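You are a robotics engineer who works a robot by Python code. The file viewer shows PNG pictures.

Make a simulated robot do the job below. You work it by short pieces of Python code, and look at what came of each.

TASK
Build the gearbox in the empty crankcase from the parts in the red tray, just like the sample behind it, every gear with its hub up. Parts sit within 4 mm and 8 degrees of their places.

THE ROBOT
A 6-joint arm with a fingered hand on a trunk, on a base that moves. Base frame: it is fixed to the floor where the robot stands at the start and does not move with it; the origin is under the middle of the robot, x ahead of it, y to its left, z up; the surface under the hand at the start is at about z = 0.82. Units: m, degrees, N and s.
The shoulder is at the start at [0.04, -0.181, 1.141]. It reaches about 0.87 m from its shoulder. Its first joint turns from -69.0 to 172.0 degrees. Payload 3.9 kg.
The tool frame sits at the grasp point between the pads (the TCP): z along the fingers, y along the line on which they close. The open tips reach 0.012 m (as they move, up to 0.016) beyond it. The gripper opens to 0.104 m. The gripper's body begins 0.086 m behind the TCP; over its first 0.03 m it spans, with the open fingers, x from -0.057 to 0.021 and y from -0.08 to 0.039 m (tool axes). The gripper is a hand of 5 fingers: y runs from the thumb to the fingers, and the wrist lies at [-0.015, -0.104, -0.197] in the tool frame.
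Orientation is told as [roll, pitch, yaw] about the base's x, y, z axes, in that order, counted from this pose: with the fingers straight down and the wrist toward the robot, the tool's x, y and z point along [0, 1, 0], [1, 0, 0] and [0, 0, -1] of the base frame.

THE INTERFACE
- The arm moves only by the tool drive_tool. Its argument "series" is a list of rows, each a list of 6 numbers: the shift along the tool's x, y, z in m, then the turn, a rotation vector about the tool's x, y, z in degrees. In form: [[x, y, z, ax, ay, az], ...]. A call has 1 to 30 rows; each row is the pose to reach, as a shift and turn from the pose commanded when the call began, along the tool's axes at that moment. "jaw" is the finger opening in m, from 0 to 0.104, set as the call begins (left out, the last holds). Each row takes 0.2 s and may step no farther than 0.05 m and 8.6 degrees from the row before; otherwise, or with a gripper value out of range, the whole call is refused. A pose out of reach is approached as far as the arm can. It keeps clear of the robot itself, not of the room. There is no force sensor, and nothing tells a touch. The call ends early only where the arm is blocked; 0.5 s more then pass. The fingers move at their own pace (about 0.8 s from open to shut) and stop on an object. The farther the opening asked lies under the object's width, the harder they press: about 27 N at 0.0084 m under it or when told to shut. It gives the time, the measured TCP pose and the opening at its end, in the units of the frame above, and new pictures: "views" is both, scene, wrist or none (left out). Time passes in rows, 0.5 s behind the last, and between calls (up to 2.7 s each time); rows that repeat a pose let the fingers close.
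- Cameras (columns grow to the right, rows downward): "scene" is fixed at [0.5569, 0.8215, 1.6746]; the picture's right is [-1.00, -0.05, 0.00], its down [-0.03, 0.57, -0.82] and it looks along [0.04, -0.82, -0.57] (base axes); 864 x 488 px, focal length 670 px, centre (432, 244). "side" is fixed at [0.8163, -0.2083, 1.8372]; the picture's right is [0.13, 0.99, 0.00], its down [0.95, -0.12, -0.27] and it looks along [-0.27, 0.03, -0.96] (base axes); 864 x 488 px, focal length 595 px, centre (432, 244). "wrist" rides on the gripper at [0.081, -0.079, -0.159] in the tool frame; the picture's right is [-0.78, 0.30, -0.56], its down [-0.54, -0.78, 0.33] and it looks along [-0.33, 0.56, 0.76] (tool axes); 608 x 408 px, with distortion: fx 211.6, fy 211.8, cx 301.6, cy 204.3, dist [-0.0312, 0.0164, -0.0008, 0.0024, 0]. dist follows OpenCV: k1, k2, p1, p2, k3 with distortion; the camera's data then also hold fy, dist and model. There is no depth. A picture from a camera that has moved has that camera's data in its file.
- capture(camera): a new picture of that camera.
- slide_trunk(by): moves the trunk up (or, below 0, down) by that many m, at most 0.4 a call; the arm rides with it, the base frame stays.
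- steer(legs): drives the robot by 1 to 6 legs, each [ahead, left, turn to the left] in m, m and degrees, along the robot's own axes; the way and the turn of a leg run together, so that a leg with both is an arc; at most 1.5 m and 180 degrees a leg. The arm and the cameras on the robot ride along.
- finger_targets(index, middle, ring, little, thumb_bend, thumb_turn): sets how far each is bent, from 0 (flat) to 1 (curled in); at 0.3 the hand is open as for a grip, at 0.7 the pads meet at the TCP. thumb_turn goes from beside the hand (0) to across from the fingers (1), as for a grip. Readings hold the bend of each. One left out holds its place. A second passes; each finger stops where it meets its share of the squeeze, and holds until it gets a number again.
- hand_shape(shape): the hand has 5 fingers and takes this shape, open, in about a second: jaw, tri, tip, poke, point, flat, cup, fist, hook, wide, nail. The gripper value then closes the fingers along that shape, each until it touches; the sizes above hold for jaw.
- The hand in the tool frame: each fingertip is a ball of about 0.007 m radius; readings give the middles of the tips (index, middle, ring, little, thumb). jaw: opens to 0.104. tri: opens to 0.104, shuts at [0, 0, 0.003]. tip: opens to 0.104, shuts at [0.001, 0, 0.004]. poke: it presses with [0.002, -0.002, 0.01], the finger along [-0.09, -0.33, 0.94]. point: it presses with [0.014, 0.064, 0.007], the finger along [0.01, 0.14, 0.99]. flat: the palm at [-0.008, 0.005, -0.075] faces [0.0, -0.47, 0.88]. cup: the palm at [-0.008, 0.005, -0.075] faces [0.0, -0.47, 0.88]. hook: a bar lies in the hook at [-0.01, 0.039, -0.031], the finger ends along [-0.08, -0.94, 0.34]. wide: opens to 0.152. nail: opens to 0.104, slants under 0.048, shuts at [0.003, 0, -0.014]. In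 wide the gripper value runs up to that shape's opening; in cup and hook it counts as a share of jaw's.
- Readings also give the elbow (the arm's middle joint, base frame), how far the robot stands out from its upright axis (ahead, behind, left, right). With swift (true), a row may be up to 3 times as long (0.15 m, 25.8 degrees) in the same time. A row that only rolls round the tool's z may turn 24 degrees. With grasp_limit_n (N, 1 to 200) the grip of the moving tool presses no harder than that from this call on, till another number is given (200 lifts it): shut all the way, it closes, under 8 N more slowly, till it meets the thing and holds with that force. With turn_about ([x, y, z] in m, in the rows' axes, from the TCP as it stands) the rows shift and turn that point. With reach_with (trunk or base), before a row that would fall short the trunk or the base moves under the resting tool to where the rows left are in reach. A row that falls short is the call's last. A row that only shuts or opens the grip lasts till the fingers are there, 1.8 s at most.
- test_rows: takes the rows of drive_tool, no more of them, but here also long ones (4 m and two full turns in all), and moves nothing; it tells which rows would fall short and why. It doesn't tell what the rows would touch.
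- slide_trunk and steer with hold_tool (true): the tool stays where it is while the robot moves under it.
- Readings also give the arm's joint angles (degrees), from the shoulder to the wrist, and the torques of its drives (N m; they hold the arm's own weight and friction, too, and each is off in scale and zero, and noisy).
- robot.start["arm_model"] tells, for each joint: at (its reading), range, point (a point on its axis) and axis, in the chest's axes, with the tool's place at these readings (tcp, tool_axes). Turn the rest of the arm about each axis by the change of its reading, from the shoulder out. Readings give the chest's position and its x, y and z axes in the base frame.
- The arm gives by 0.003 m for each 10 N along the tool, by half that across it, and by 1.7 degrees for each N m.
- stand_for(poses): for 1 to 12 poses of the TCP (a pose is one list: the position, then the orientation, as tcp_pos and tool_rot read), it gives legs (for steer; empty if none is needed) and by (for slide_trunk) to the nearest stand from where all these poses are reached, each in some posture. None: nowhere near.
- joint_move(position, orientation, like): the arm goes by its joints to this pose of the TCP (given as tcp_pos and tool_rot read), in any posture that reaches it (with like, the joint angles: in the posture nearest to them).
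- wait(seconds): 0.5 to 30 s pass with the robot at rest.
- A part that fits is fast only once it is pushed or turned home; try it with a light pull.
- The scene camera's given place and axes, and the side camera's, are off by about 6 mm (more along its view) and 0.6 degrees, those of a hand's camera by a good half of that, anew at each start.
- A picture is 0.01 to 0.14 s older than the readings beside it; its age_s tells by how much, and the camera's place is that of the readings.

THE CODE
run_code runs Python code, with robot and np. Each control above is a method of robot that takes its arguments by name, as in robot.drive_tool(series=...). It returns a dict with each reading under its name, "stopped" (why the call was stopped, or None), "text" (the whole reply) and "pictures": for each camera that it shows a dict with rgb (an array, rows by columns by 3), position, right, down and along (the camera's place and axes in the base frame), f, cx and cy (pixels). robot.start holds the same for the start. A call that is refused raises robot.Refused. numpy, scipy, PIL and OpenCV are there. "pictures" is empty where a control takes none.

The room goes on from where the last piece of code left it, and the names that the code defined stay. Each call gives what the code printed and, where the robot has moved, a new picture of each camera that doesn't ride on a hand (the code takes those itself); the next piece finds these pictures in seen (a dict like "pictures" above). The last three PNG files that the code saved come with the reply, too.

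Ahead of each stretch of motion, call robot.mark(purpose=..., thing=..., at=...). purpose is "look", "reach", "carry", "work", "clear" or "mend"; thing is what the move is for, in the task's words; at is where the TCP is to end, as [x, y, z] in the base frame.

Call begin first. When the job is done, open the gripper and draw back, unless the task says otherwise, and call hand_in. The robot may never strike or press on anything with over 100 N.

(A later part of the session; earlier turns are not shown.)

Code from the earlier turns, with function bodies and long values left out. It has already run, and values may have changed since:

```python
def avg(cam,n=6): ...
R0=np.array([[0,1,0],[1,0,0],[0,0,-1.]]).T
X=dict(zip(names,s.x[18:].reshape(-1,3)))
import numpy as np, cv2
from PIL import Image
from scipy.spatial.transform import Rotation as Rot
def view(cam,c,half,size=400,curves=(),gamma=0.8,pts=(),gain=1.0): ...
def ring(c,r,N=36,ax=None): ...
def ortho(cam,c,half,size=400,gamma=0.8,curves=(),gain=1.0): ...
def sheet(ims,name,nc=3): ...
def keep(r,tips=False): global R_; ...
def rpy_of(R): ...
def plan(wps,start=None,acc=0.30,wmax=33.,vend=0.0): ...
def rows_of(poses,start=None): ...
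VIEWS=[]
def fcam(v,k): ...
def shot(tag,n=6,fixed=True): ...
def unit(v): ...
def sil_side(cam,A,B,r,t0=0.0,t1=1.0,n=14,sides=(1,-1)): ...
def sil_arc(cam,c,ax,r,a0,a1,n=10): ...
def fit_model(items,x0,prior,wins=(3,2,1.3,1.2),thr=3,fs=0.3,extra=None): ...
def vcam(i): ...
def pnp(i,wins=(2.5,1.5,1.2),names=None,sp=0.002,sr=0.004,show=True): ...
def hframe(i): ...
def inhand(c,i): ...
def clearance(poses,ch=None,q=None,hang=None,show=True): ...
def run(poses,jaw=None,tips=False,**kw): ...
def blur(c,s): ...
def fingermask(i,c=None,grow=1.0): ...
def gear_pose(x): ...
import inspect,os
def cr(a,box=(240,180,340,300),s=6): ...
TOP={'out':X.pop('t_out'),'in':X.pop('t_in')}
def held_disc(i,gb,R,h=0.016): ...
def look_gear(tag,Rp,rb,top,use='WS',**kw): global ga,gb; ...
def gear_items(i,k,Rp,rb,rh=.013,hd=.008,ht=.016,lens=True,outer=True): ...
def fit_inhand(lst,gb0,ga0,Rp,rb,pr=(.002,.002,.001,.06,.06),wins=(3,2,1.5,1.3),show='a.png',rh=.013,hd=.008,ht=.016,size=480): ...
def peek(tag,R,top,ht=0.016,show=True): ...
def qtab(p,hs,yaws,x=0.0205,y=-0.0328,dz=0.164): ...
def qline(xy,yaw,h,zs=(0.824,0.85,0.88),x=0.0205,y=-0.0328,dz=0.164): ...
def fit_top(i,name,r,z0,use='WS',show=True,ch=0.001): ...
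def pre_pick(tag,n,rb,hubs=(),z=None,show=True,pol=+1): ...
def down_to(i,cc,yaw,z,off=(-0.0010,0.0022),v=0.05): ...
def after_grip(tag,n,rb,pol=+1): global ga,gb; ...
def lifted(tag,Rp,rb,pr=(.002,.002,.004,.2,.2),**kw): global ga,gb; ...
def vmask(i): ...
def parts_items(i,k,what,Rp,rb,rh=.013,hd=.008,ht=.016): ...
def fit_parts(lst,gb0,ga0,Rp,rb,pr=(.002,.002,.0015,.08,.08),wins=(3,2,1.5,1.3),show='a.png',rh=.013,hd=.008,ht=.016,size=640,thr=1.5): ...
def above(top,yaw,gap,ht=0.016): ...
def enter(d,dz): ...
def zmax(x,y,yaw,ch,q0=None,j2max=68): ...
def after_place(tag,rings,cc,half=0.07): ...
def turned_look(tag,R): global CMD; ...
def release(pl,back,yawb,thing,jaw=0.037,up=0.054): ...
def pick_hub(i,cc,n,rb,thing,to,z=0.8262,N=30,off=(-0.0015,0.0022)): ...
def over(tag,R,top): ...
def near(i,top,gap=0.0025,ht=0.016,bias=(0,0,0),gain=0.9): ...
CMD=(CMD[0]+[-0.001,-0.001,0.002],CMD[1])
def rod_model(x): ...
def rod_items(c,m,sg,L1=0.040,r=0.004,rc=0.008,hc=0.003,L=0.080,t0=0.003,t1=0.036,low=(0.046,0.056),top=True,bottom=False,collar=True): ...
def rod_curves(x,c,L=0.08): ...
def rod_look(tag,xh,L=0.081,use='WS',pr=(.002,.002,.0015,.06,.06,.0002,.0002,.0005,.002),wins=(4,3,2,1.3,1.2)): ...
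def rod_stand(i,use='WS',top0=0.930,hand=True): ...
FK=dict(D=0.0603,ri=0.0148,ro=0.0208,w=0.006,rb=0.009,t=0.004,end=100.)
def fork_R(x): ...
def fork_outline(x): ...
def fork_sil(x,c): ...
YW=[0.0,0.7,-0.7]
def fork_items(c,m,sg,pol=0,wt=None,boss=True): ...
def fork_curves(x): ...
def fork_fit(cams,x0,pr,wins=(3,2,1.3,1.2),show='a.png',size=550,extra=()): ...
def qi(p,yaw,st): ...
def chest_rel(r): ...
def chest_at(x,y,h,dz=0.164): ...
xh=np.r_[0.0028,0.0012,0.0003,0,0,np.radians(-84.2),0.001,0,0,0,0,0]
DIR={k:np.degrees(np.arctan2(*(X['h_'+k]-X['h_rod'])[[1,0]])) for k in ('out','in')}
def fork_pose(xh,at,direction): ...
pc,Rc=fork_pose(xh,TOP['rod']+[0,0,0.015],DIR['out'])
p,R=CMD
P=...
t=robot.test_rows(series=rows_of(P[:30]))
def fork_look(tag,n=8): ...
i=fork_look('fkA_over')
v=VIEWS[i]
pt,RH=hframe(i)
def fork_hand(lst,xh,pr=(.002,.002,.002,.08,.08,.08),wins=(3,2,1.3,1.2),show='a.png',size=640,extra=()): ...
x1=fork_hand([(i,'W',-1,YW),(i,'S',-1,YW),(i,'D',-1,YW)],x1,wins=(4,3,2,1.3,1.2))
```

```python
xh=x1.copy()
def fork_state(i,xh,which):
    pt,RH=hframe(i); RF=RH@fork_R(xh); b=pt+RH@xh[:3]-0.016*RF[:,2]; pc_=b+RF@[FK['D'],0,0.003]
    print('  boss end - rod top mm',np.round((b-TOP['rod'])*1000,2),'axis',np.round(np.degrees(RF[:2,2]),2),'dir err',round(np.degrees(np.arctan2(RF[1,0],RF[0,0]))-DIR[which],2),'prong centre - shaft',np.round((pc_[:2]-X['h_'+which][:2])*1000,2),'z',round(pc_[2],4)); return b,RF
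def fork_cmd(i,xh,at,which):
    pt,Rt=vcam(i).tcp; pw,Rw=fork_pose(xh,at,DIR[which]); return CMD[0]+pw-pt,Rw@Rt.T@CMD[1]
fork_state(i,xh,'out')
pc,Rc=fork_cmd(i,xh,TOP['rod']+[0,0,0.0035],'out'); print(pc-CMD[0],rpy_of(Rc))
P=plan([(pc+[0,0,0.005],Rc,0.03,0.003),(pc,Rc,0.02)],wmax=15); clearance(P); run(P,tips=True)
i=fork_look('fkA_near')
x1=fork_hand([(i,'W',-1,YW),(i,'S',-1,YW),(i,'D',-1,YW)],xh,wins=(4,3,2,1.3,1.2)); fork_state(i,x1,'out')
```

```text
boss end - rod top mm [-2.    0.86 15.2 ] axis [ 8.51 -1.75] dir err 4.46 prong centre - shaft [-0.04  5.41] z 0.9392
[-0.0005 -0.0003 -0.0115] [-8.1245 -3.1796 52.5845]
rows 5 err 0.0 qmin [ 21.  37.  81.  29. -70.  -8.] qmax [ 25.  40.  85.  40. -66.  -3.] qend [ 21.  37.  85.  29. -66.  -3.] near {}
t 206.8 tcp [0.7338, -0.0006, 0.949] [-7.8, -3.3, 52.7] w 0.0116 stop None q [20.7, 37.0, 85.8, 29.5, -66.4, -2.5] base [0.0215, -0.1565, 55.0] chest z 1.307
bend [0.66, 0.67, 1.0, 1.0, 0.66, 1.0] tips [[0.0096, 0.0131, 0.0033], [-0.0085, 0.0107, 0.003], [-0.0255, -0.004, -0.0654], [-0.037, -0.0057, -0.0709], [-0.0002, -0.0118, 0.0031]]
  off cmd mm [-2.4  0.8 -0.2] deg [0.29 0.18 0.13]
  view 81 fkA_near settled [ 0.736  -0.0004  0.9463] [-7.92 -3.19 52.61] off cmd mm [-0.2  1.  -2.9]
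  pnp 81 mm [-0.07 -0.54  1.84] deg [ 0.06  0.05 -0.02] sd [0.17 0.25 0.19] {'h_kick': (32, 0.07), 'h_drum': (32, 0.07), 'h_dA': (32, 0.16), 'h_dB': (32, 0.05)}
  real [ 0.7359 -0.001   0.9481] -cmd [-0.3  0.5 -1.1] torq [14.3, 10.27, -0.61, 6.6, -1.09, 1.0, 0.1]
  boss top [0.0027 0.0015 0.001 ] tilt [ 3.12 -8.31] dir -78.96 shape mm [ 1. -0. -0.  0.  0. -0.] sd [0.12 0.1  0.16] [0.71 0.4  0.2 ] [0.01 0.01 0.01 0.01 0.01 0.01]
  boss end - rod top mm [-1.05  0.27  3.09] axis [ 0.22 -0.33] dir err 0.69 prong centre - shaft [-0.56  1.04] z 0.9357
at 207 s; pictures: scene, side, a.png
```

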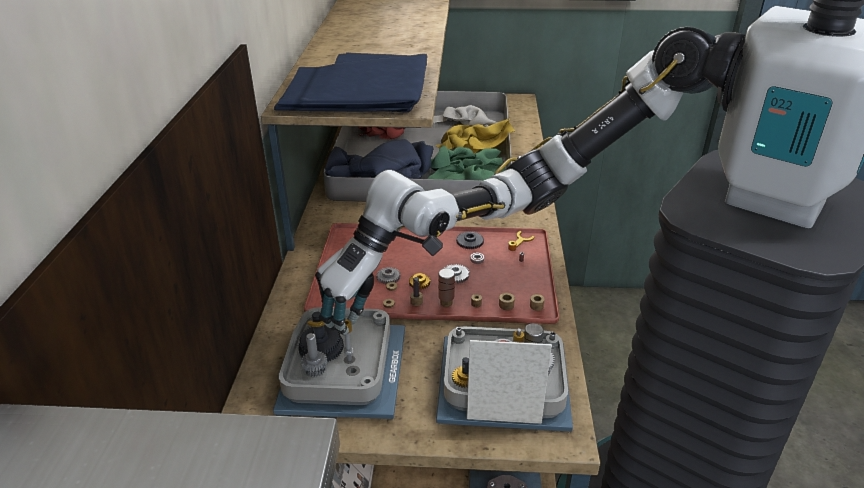

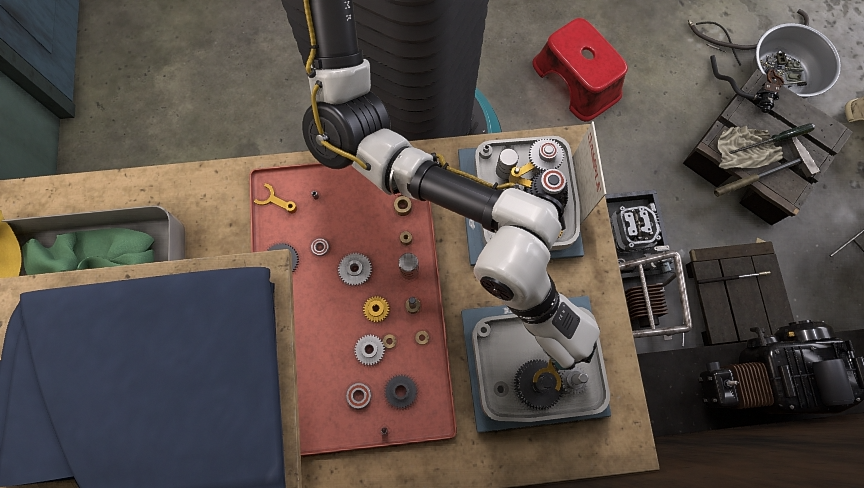

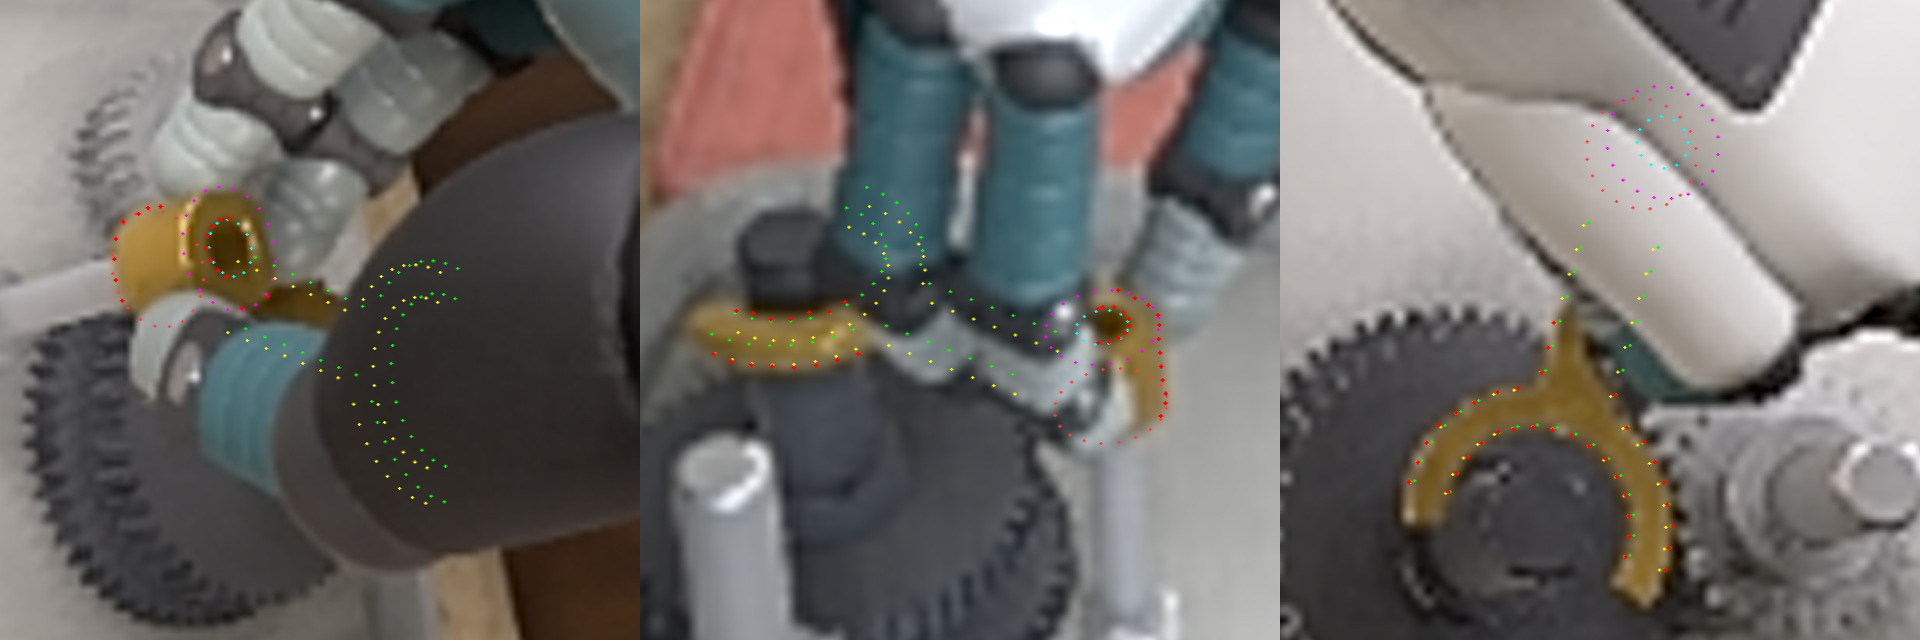

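```python
xh=x1.copy()
p,R=CMD; R2=Rot.from_euler('z',-0.6,degrees=True).as_matrix()@R; d=np.array([0.0009,-0.0003,0])
run([(p+d-[0,0,z],R2) for z in (0.001,0.0035,0.0065,0.009)],tips=True)
i=fork_look('fkA_enter')
x1=fork_hand([(i,'W',-1,YW),(i,'S',-1,YW),(i,'D',-1,YW)],xh,wins=(4,3,2,1.3,1.2)); fork_state(i,x1,'out')
```

```text
t 207.9 tcp [0.7371, -0.0023, 0.9402] [-7.8, -3.3, 52.0] w 0.0116 stop None q [20.5, 36.6, 84.6, 28.9, -65.3, -2.5] base [0.0215, -0.1565, 55.0] chest z 1.307
bend [0.66, 0.67, 1.0, 1.0, 0.66, 1.0] tips [[0.0096, 0.0131, 0.0033], [-0.0085, 0.0107, 0.003], [-0.0255, -0.004, -0.0654], [-0.037, -0.0057, -0.0709], [-0.0002, -0.0118, 0.0031]]
  off cmd mm [ 0.  -0.6 -0. ] deg [0.29 0.18 0.03]
  view 82 fkA_enter settled [ 0.736  -0.0011  0.9398] [-7.84 -3.18 52.08] off cmd mm [-1.1  0.7 -0.4]
  pnp 82 mm [ 1.14 -1.11 -0.02] deg [-0.01  0.03 -0.05] sd [0.16 0.23 0.18] {'h_kick': (32, 0.09), 'h_drum': (32, 0.08), 'h_dA': (32, 0.17), 'h_dB': (32, 0.11)}
  real [ 0.7371 -0.0022  0.9398] -cmd [ 0.  -0.4 -0.4] torq [14.04, 10.27, -0.8, 6.32, -1.08, 1.0, 0.04]
  boss top [0.0028 0.0014 0.0009] tilt [ 3.38 -8.63] dir -78.98 shape mm [ 1. -0.  0.  0.  0. -0.] sd [0.12 0.1  0.17] [0.69 0.38 0.2 ] [0.01 0.01 0.01 0.01 0.01 0.01]
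  boss end - rod top mm [ 0.25 -0.89 -5.36] axis [ 0.66 -0.3 ] dir err 0.09 prong centre - shaft [ 0.48 -0.69] z 0.9269
at 208 s; pictures: scene, side, a.png
```

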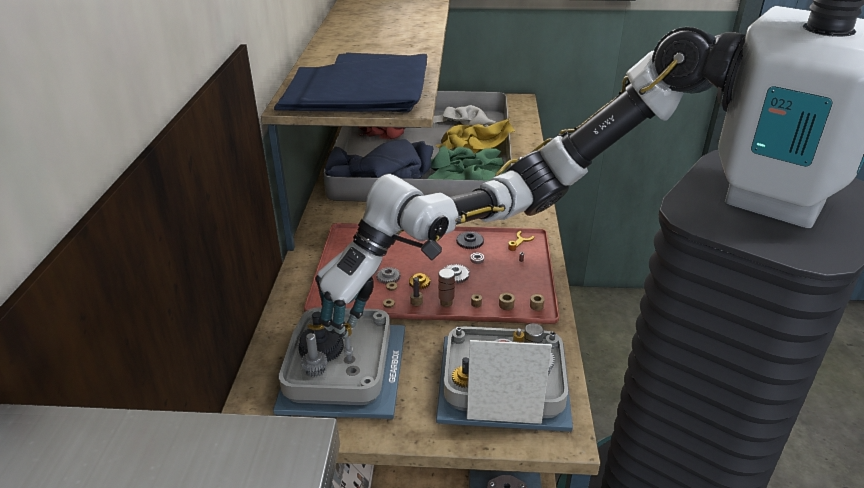

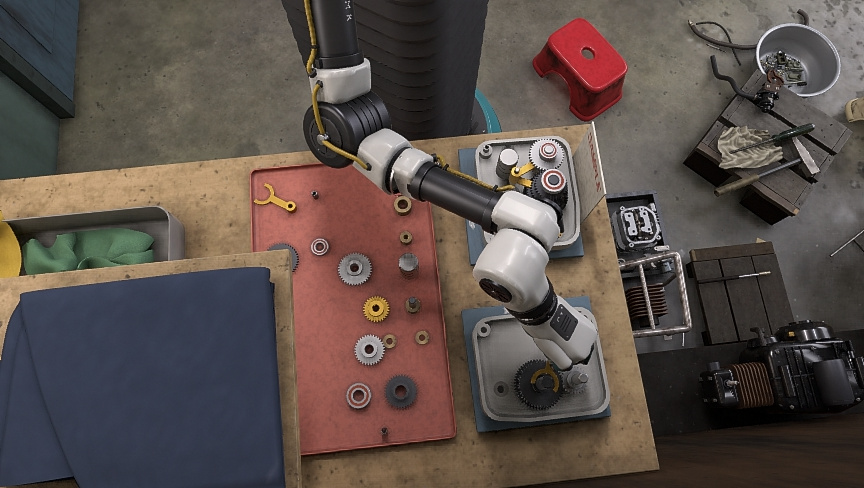

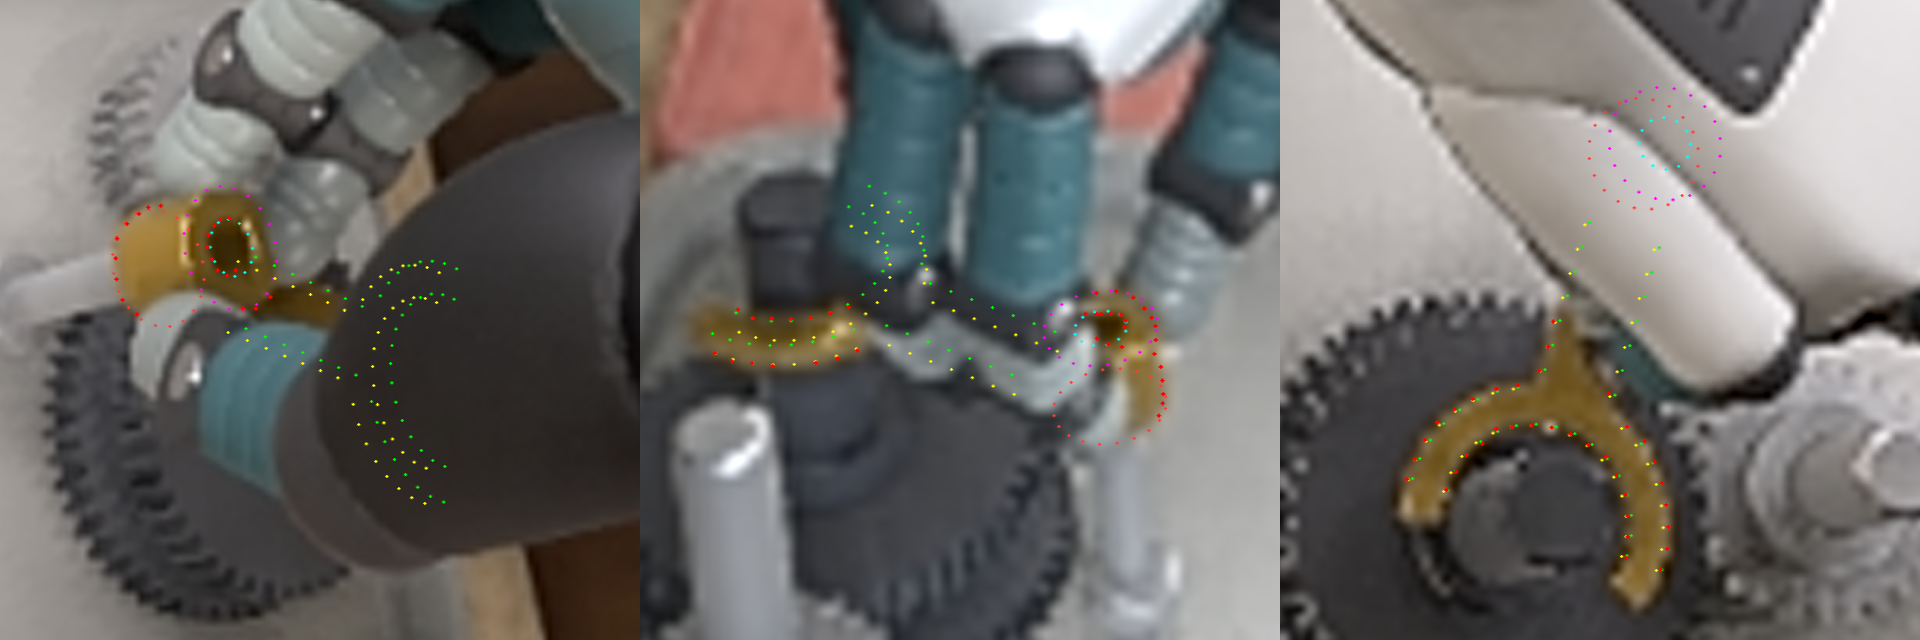

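```python
p,R=CMD
run(plan([(p+[-0.0002,0.0007,-0.010],R,0.04,0.004),(p+[-0.0002,0.0008,-0.024],R,0.04,0.003),(p+[-0.0002,0.0008,-0.0352],R,0.018)]),tips=True)
i=fork_look('fkA_home')
x1=fork_hand([(i,'W',-1,YW),(i,'S',-1,YW),(i,'D',-1,YW)],xh,wins=(4,3,2,1.3,1.2)); fork_state(i,x1,'out')
```

```text
t 209.8 tcp [0.7371, -0.0008, 0.9106] [-7.8, -3.7, 52.2] w 0.0116 stop None q [20.1, 34.3, 80.2, 27.6, -60.6, -4.5] base [0.0215, -0.1565, 55.0] chest z 1.3081
bend [0.66, 0.68, 1.0, 1.0, 0.66, 1.0] tips [[0.0078, 0.0134, 0.0023], [-0.0085, 0.0107, 0.003], [-0.0255, -0.004, -0.0654], [-0.037, -0.0057, -0.0709], [-0.0001, -0.0133, 0.0028]]
  off cmd mm [0.2 0.1 5.6] deg [ 0.61 -0.06  0.23]
  view 83 fkA_home settled [0.7367 0.0006 0.9109] [-7.95 -3.57 52.15] off cmd mm [-0.2  1.5  5.9]
  pnp 83 mm [ 0.96 -1.28 -1.42] deg [0.02 0.09 0.01] sd [0.11 0.14 0.14] {'h_kick': (32, 0.06), 'h_drum': (32, 0.05), 'h_dA': (32, 0.11), 'h_dB': (32, 0.1)}
  real [ 0.7376 -0.0007  0.9095] -cmd [0.8 0.2 4.5] torq [11.91, 8.81, -0.6, 4.01, -0.9, 0.41, -0.03]
  boss top [0.0021 0.0015 0.0016] tilt [ 3.53 -5.97] dir -79.88 shape mm [ 1. -0. -0.  0.  0. -0.] sd [0.14 0.11 0.25] [0.73 0.44 0.23] [0.01 0.01 0.01 0.01 0.01 0.01]
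  boss end - rod top mm [  0.68  -0.28 -34.96] axis [-1.54  1.17] dir err -0.76 prong centre - shaft [ 0.35 -0.78] z 0.9
at 210 s; pictures: scene, side, a.png
```

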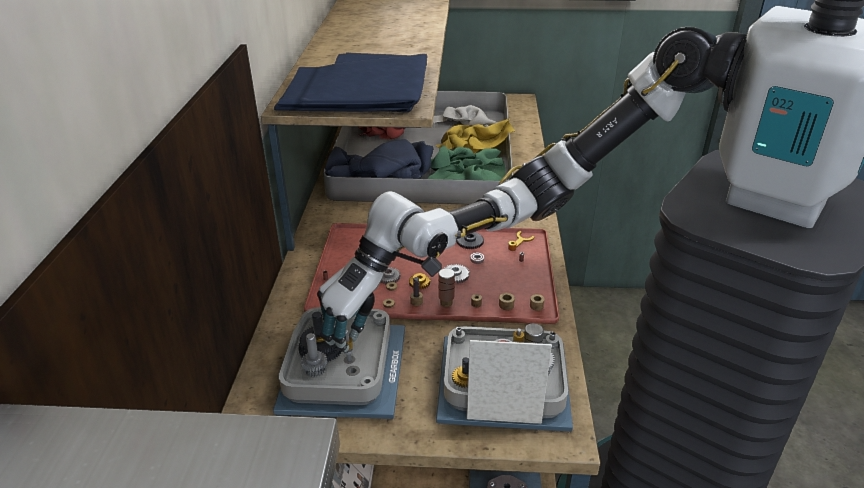

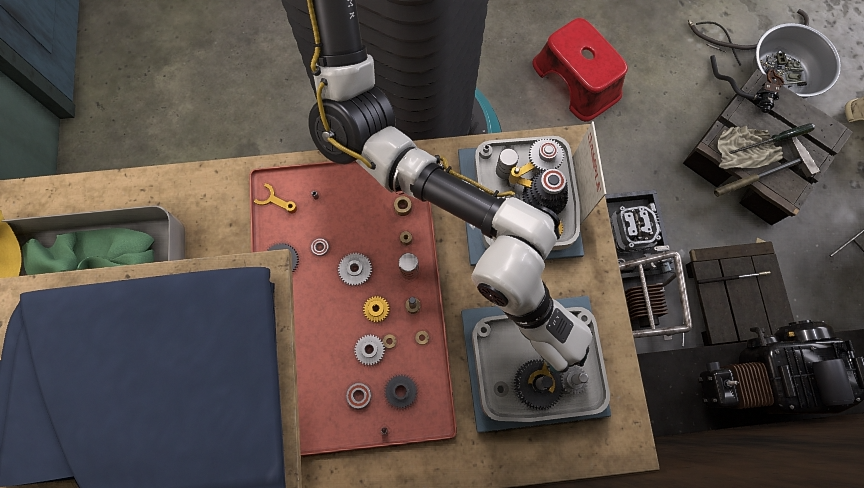

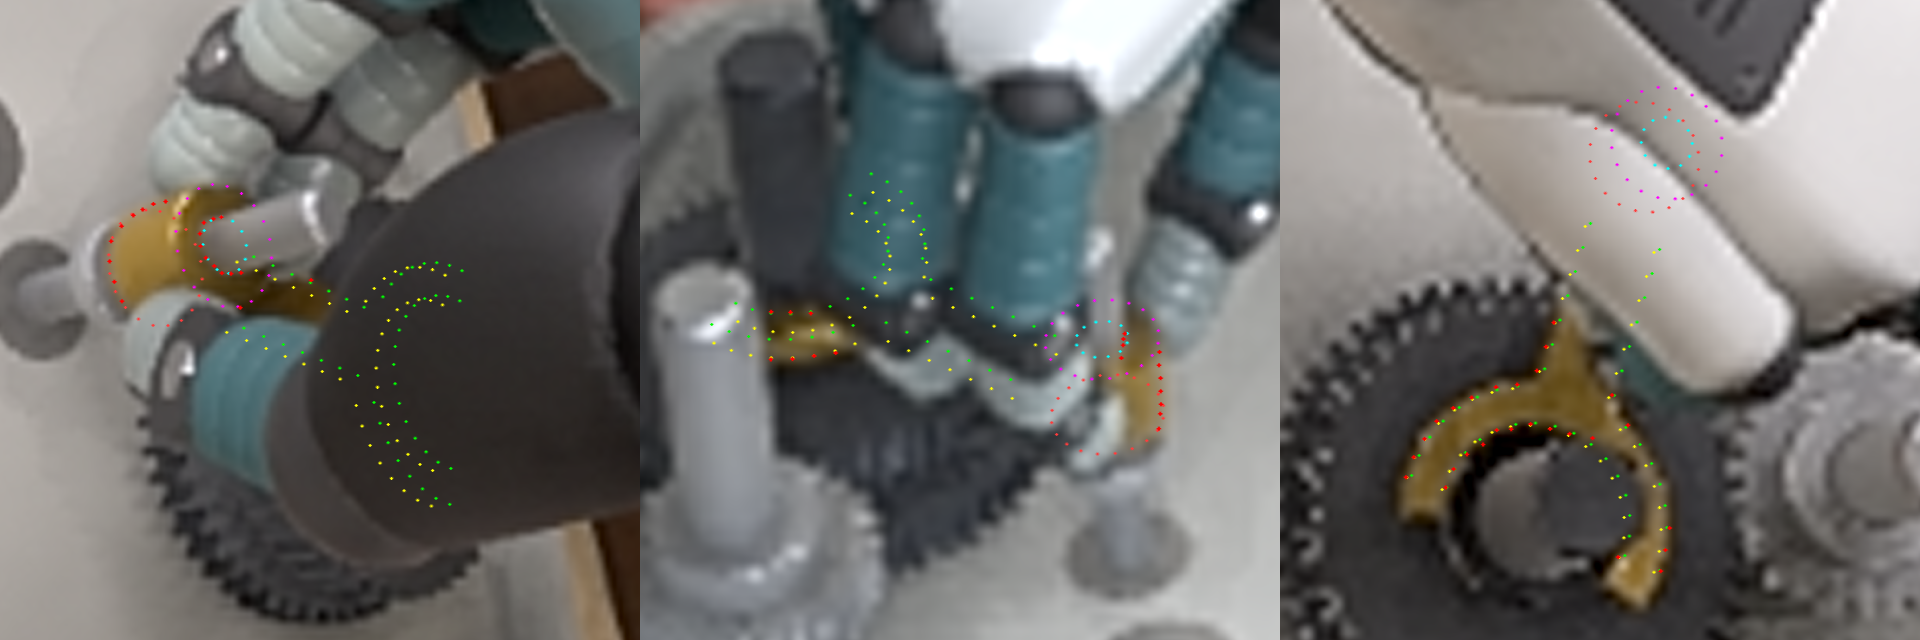

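```python
v=VIEWS[i]; v['D']=avg('side',24); cd=fcam(v,'D'); pt,RH=hframe(i); hc=np.r_[X['h_out'][:2],0.8973]
W_=lambda P:P@RH.T+pt
cv=[W_(fork_curves(x1)[0]),ring(hc,0.013,40),ring(TOP['out'],0.009,24)]
sheet([ortho(cd,hc,0.03,700,gain=1.5,gamma=0.7),ortho(cd,hc,0.03,700,curves=cv,gain=1.5,gamma=0.7),ortho(fcam(VIEWS[75],'D'),hc,0.03,700,curves=cv[1:],gain=1.5,gamma=0.7)],'a.png',3)
```

```text
at 210 s; pictures: none, as the robot has not moved
```

```python
print(os.getcwd(),[(f,round(os.path.getmtime(f))) for f in ('a.png','b.png')])
sheet([ortho(cd,hc,0.03,600,gain=1.5,gamma=0.7),ortho(cd,hc,0.03,600,curves=cv,gain=1.5,gamma=0.7),ortho(fcam(VIEWS[75],'D'),hc,0.03,600,curves=cv[1:],gain=1.5,gamma=0.7)],'c.png',3)
```

```text
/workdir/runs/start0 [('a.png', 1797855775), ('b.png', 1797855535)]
at 210 s; pictures: c.png
```

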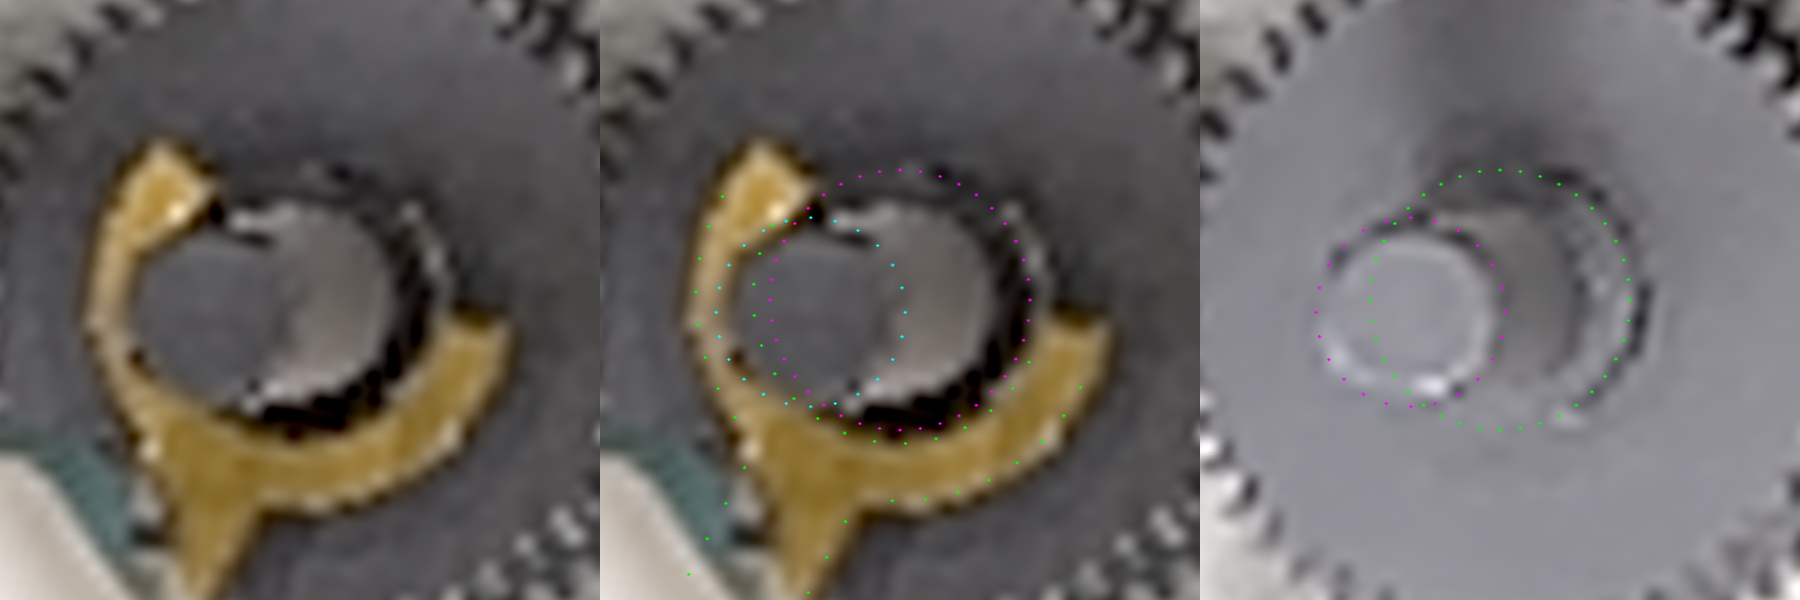

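```python
p,R=CMD; R2=Rot.from_euler('z',1.3,degrees=True).as_matrix()@R; R1=Rot.from_euler('z',0.7,degrees=True).as_matrix()@R
run([(p+[0,0,0.004],R),(p+[0,0,0.0075],R1),(p+[0,0,0.0075],R2),(p+[0,0,0.0055],R2),(p+[0,0,0.003],R2),(p+[0,0,0.0005],R2)],tips=True)
i=fork_look('fkA_home2')
x1=fork_hand([(i,'W',-1,YW),(i,'S',-1,YW),(i,'D',-1,YW)],x1,wins=(4,3,2,1.3,1.2)); fork_state(i,x1,'out')
cd=fcam(VIEWS[i],'D'); sheet([ortho(cd,hc,0.03,600,gain=1.5,gamma=0.7,curves=cv[1:])],'c.png',1)
```

```text
t 211.5 tcp [0.7369, -0.0003, 0.9073] [-8.3, -3.3, 53.5] w 0.0119 stop None q [19.8, 34.4, 80.2, 28.2, -60.4, -6.0] base [0.0215, -0.1565, 55.0] chest z 1.3089
bend [0.65, 0.67, 1.0, 1.0, 0.66, 1.0] tips [[0.0092, 0.0137, 0.0025], [-0.0085, 0.0107, 0.003], [-0.0255, -0.004, -0.0654], [-0.0369, -0.0059, -0.0696], [0.0019, -0.0122, 0.0022]]
  off cmd mm [0.  0.6 1.8] deg [-0.01 -0.21  0.21]
  view 84 fkA_home2 settled [ 0.7381 -0.0008  0.9057] [-8.36 -3.24 53.38] off cmd mm [1.2 0.1 0.2]
  pnp 84 mm [-0.29 -0.8   0.25] deg [-0.02  0.07  0.02] sd [0.11 0.13 0.14] {'h_kick': (32, 0.11), 'h_drum': (32, 0.09), 'h_dA': (32, 0.11), 'h_dB': (32, 0.06)}
  real [ 0.7378 -0.0016  0.906 ] -cmd [ 0.9 -0.7  0.5] torq [13.97, 9.95, -0.65, 6.8, -1.01, 0.93, 0.09]
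  boss top [0.0027 0.0015 0.0011] tilt [  3.44 -10.07] dir -80.03 shape mm [ 1. -0.  0.  0.  0. -0.] sd [0.13 0.11 0.23] [0.75 0.41 0.25] [0.01 0.01 0.01 0.01 0.01 0.01]
  boss end - rod top mm [  0.47  -0.22 -39.02] axis [ 1.39 -0.81] dir err 0.42 prong centre - shaft [0.87 0.27] z 0.8923
at 211 s; pictures: scene, side, a.png, c.png
```

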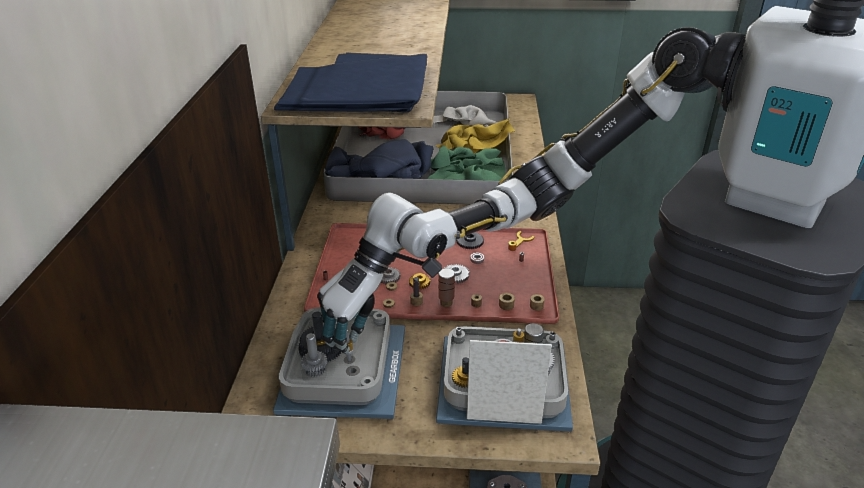

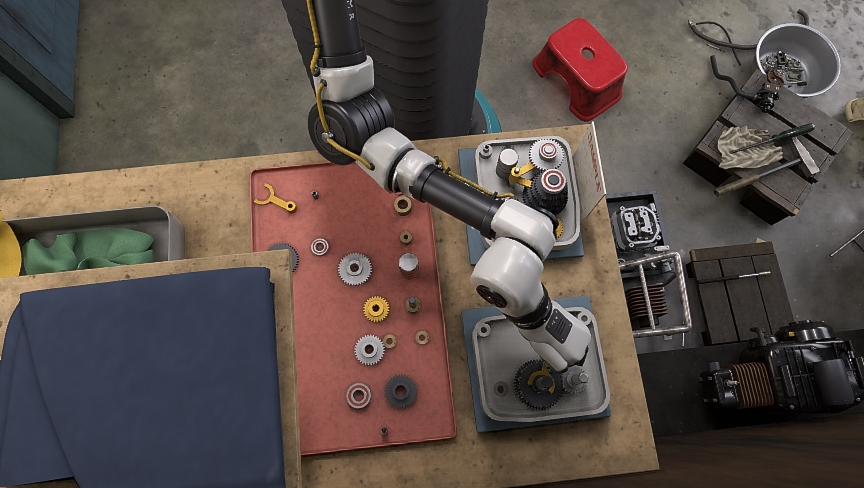

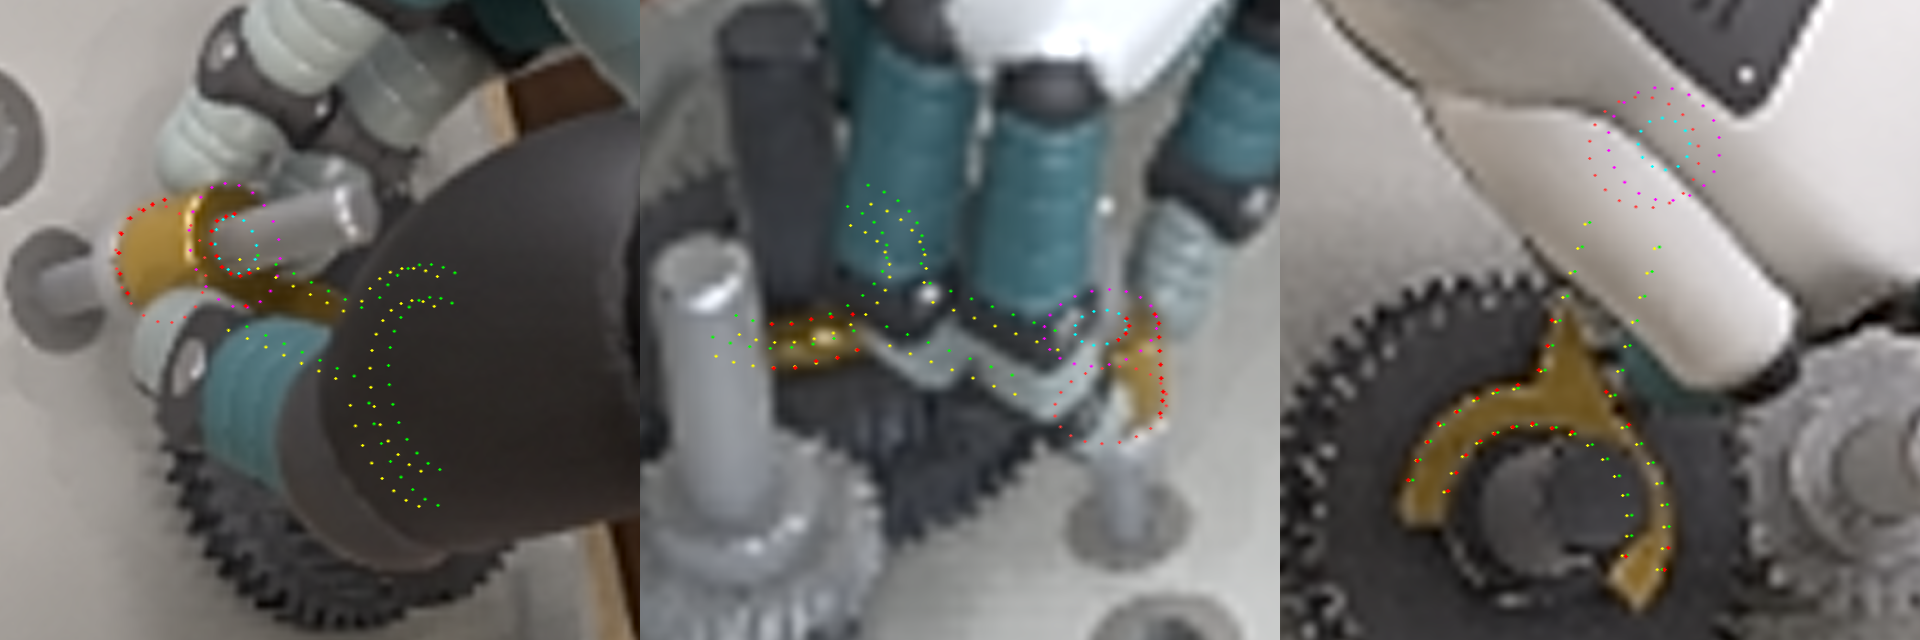

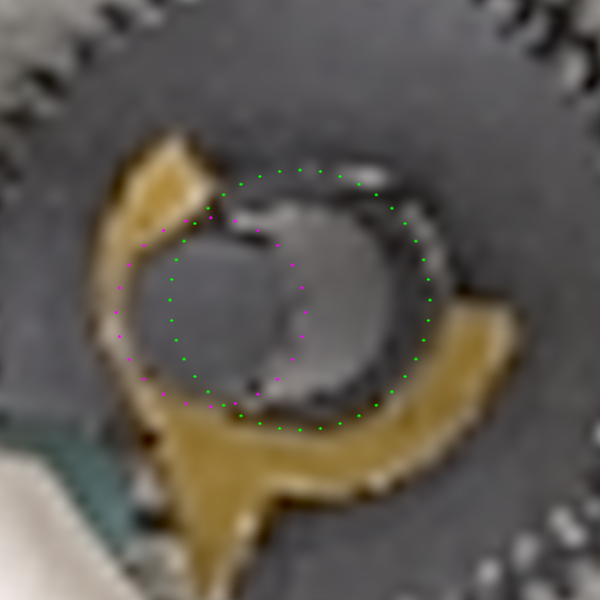

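```python
def dowel_items(c,m,sg,L=0.020,r=0.005,bore=True,t1=0.95,bottom=True,pol=0,wt=None):
    T=lambda x:np.array(x[:3]); A=lambda x:unit([x[3],x[4],1.]); it=[]
    it.append((c,m,lambda x,c:sil_side(c,T(x),T(x)-(L+x[6])*A(x),r+x[5],0.08,t1,n=9),pol,wt,sg))
    it.append((c,m,lambda x,c:sil_arc(c,T(x)-0.0003*A(x),A(x),r+x[5],100,260,8),pol,wt,sg))
    if bottom: it.append((c,m,lambda x,c:sil_arc(c,T(x)-(L+x[6]-0.0003)*A(x),A(x),r+x[5],-75,75,8),pol,wt,sg))
    if bore: it.append((c,m,lambda x,c:sil_arc(c,T(x),A(x),0.003+x[7],-170,170,12),1,None,sg))
    return it
def dowel_curves(x,c,L=0.020,r=0.005):
    T=np.array(x[:3]); A=unit([x[3],x[4],1.]); return [ring(T,r+x[5],16,A),ring(T-(L+x[6])*A,r+x[5],16,A),sil_side(c,T,T-(L+x[6])*A,r+x[5],n=8)[0],ring(T,0.003+x[7],10,A)]
def dowel_fit(cams,x0,pr,wins=(3,2,1.3,1.2),show='a.png',size=450,half=0.02,extra=None,more=()):
    it=[];ns=[]
    for c,m,sg,kw in cams: it+=dowel_items(c,m,sg,**kw); ns.append(len(it))
    x,sd,st,E=fit_model(it,x0,pr,wins=wins,thr=2.0,extra=extra)
    print('  top',np.round(x[:3],4),'tilt',np.round(np.degrees(x[3:5]),2),'dr,dL,db',np.round(x[5:]*1000,2),'sd',np.round(sd[:3]*1000,2),np.round(np.degrees(sd[3:5]),2),np.round(sd[5:]*1000,2))
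    if show: sheet([view(c[0],x[:3]-[0,0,.01],half,size,dowel_curves(x,c[0])+list(more),gain=1.3,pts=np.vstack(E[a:b])) for c,a,b in zip(cams,[0]+ns,ns)],show,min(4,len(cams)))
    return x
RD=[1,-0.5,-0.5]
k1=dict(pol=1,wt=RD)
xd2=dowel_fit([(vcam(77),None,.25,k1),(vcam(59),None,.25,k1),(fcam(VIEWS[84],'S'),None,.35,dict(k1,bore=False)),(fcam(VIEWS[84],'D'),None,.35,dict(k1,bore=False))],[0.828,-0.277,0.8427,0,0,0,0,0],[.003,.003,.003,.001,.001,.001,.003,.001],wins=(4,3,2,1.3,1.2),show='c.png')
cw=vcam(66); sheet([view(cw,cw.onz(np.array([[62.,226.]]),0.885)[0],0.025,600,[],gain=1.3),view(fcam(VIEWS[84],'S'),np.array([0.562,-0.047,0.885]),0.03,600,[],gain=1.2)],'d.png',2)
```

```text
top [ 0.8295 -0.2771  0.8422] tilt [-0.01  0.02] dr,dL,db [-0.04 -0.9   0.41] sd [0.04 0.03 0.08] [0.06 0.06] [0.03 0.16 0.05]
at 211 s; pictures: c.png, d.png
```

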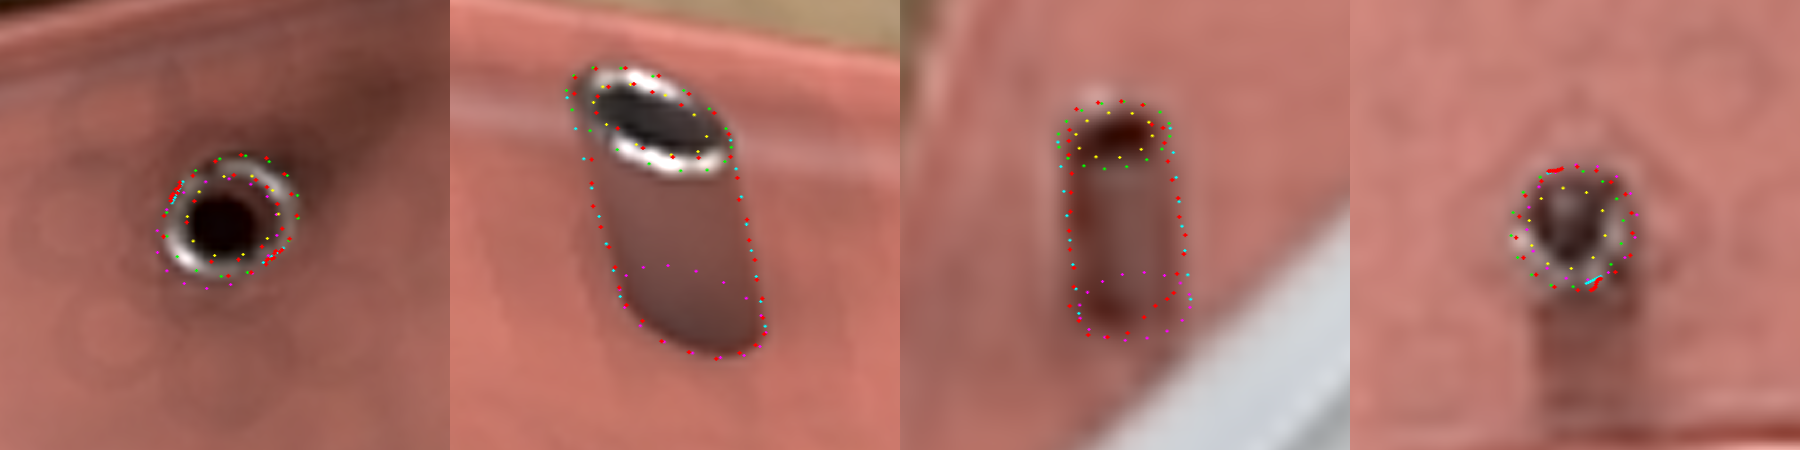

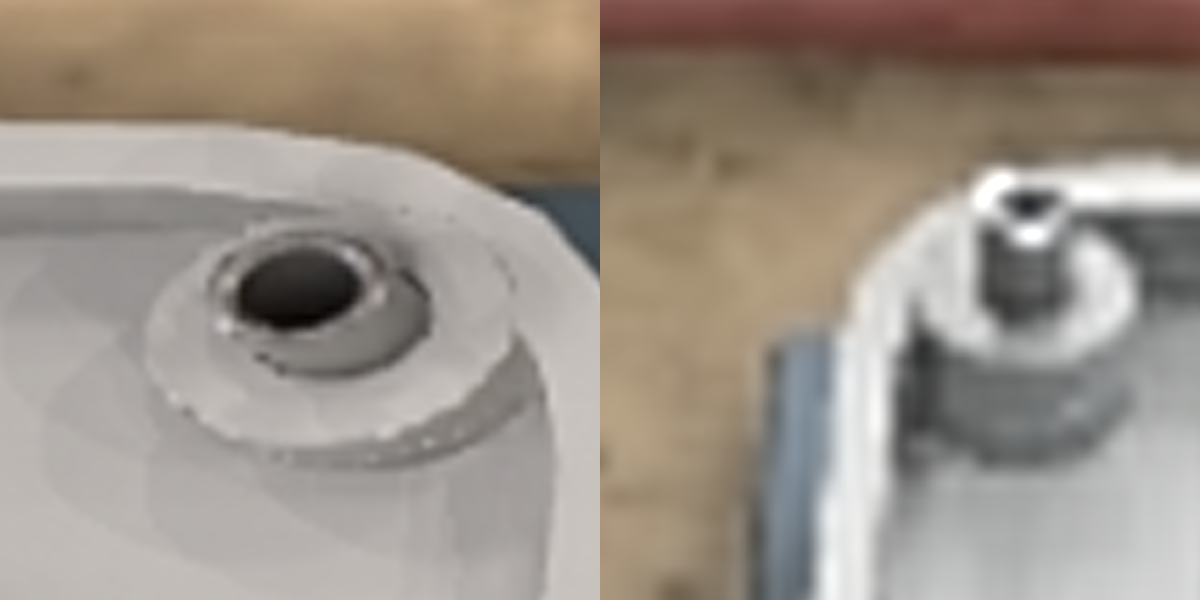

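```python
sheet([ortho(c_,np.array([0.84,-0.285,z_]),0.025,500,gain=1.4) for z_ in (0.8227,0.833) for c_ in (vcam(59),vcam(77),fcam(VIEWS[84],'D'))],'c.png',3)
st=(0.0215,-0.1565,55,0.164)
for yw in (-40,-32,-25): print(yw,qi([0.8295,-0.2771,0.8407],yw,st))
for n in ('h_dA','h_dB'): print(n,[(yw,qi([*X[n][:2],0.90],yw,st)) for yw in (-30,-15,0,15)])
```

```text
-40 [29, 42, 35, 1, -60, 75]
-32 [23, 44, 41, 6, -58, 69]
-25 [19, 45, 46, 10, -55, 64]
h_dA [(-30, [15, 29, 84, -9, -93, 78]), (-15, [10, 33, 90, -2, -86, 68]), (0, [4, 38, 94, 7, -77, 59]), (15, [-1, 45, 97, 18, -68, 49])]
h_dB [(-30, [42, 10, 50, -29, -84, 80]), (-15, [36, 12, 60, -24, -80, 66]), (0, [32, 14, 67, -16, -75, 51]), (15, [29, 17, 72, -6, -71, 36])]
at 211 s; pictures: c.png
```

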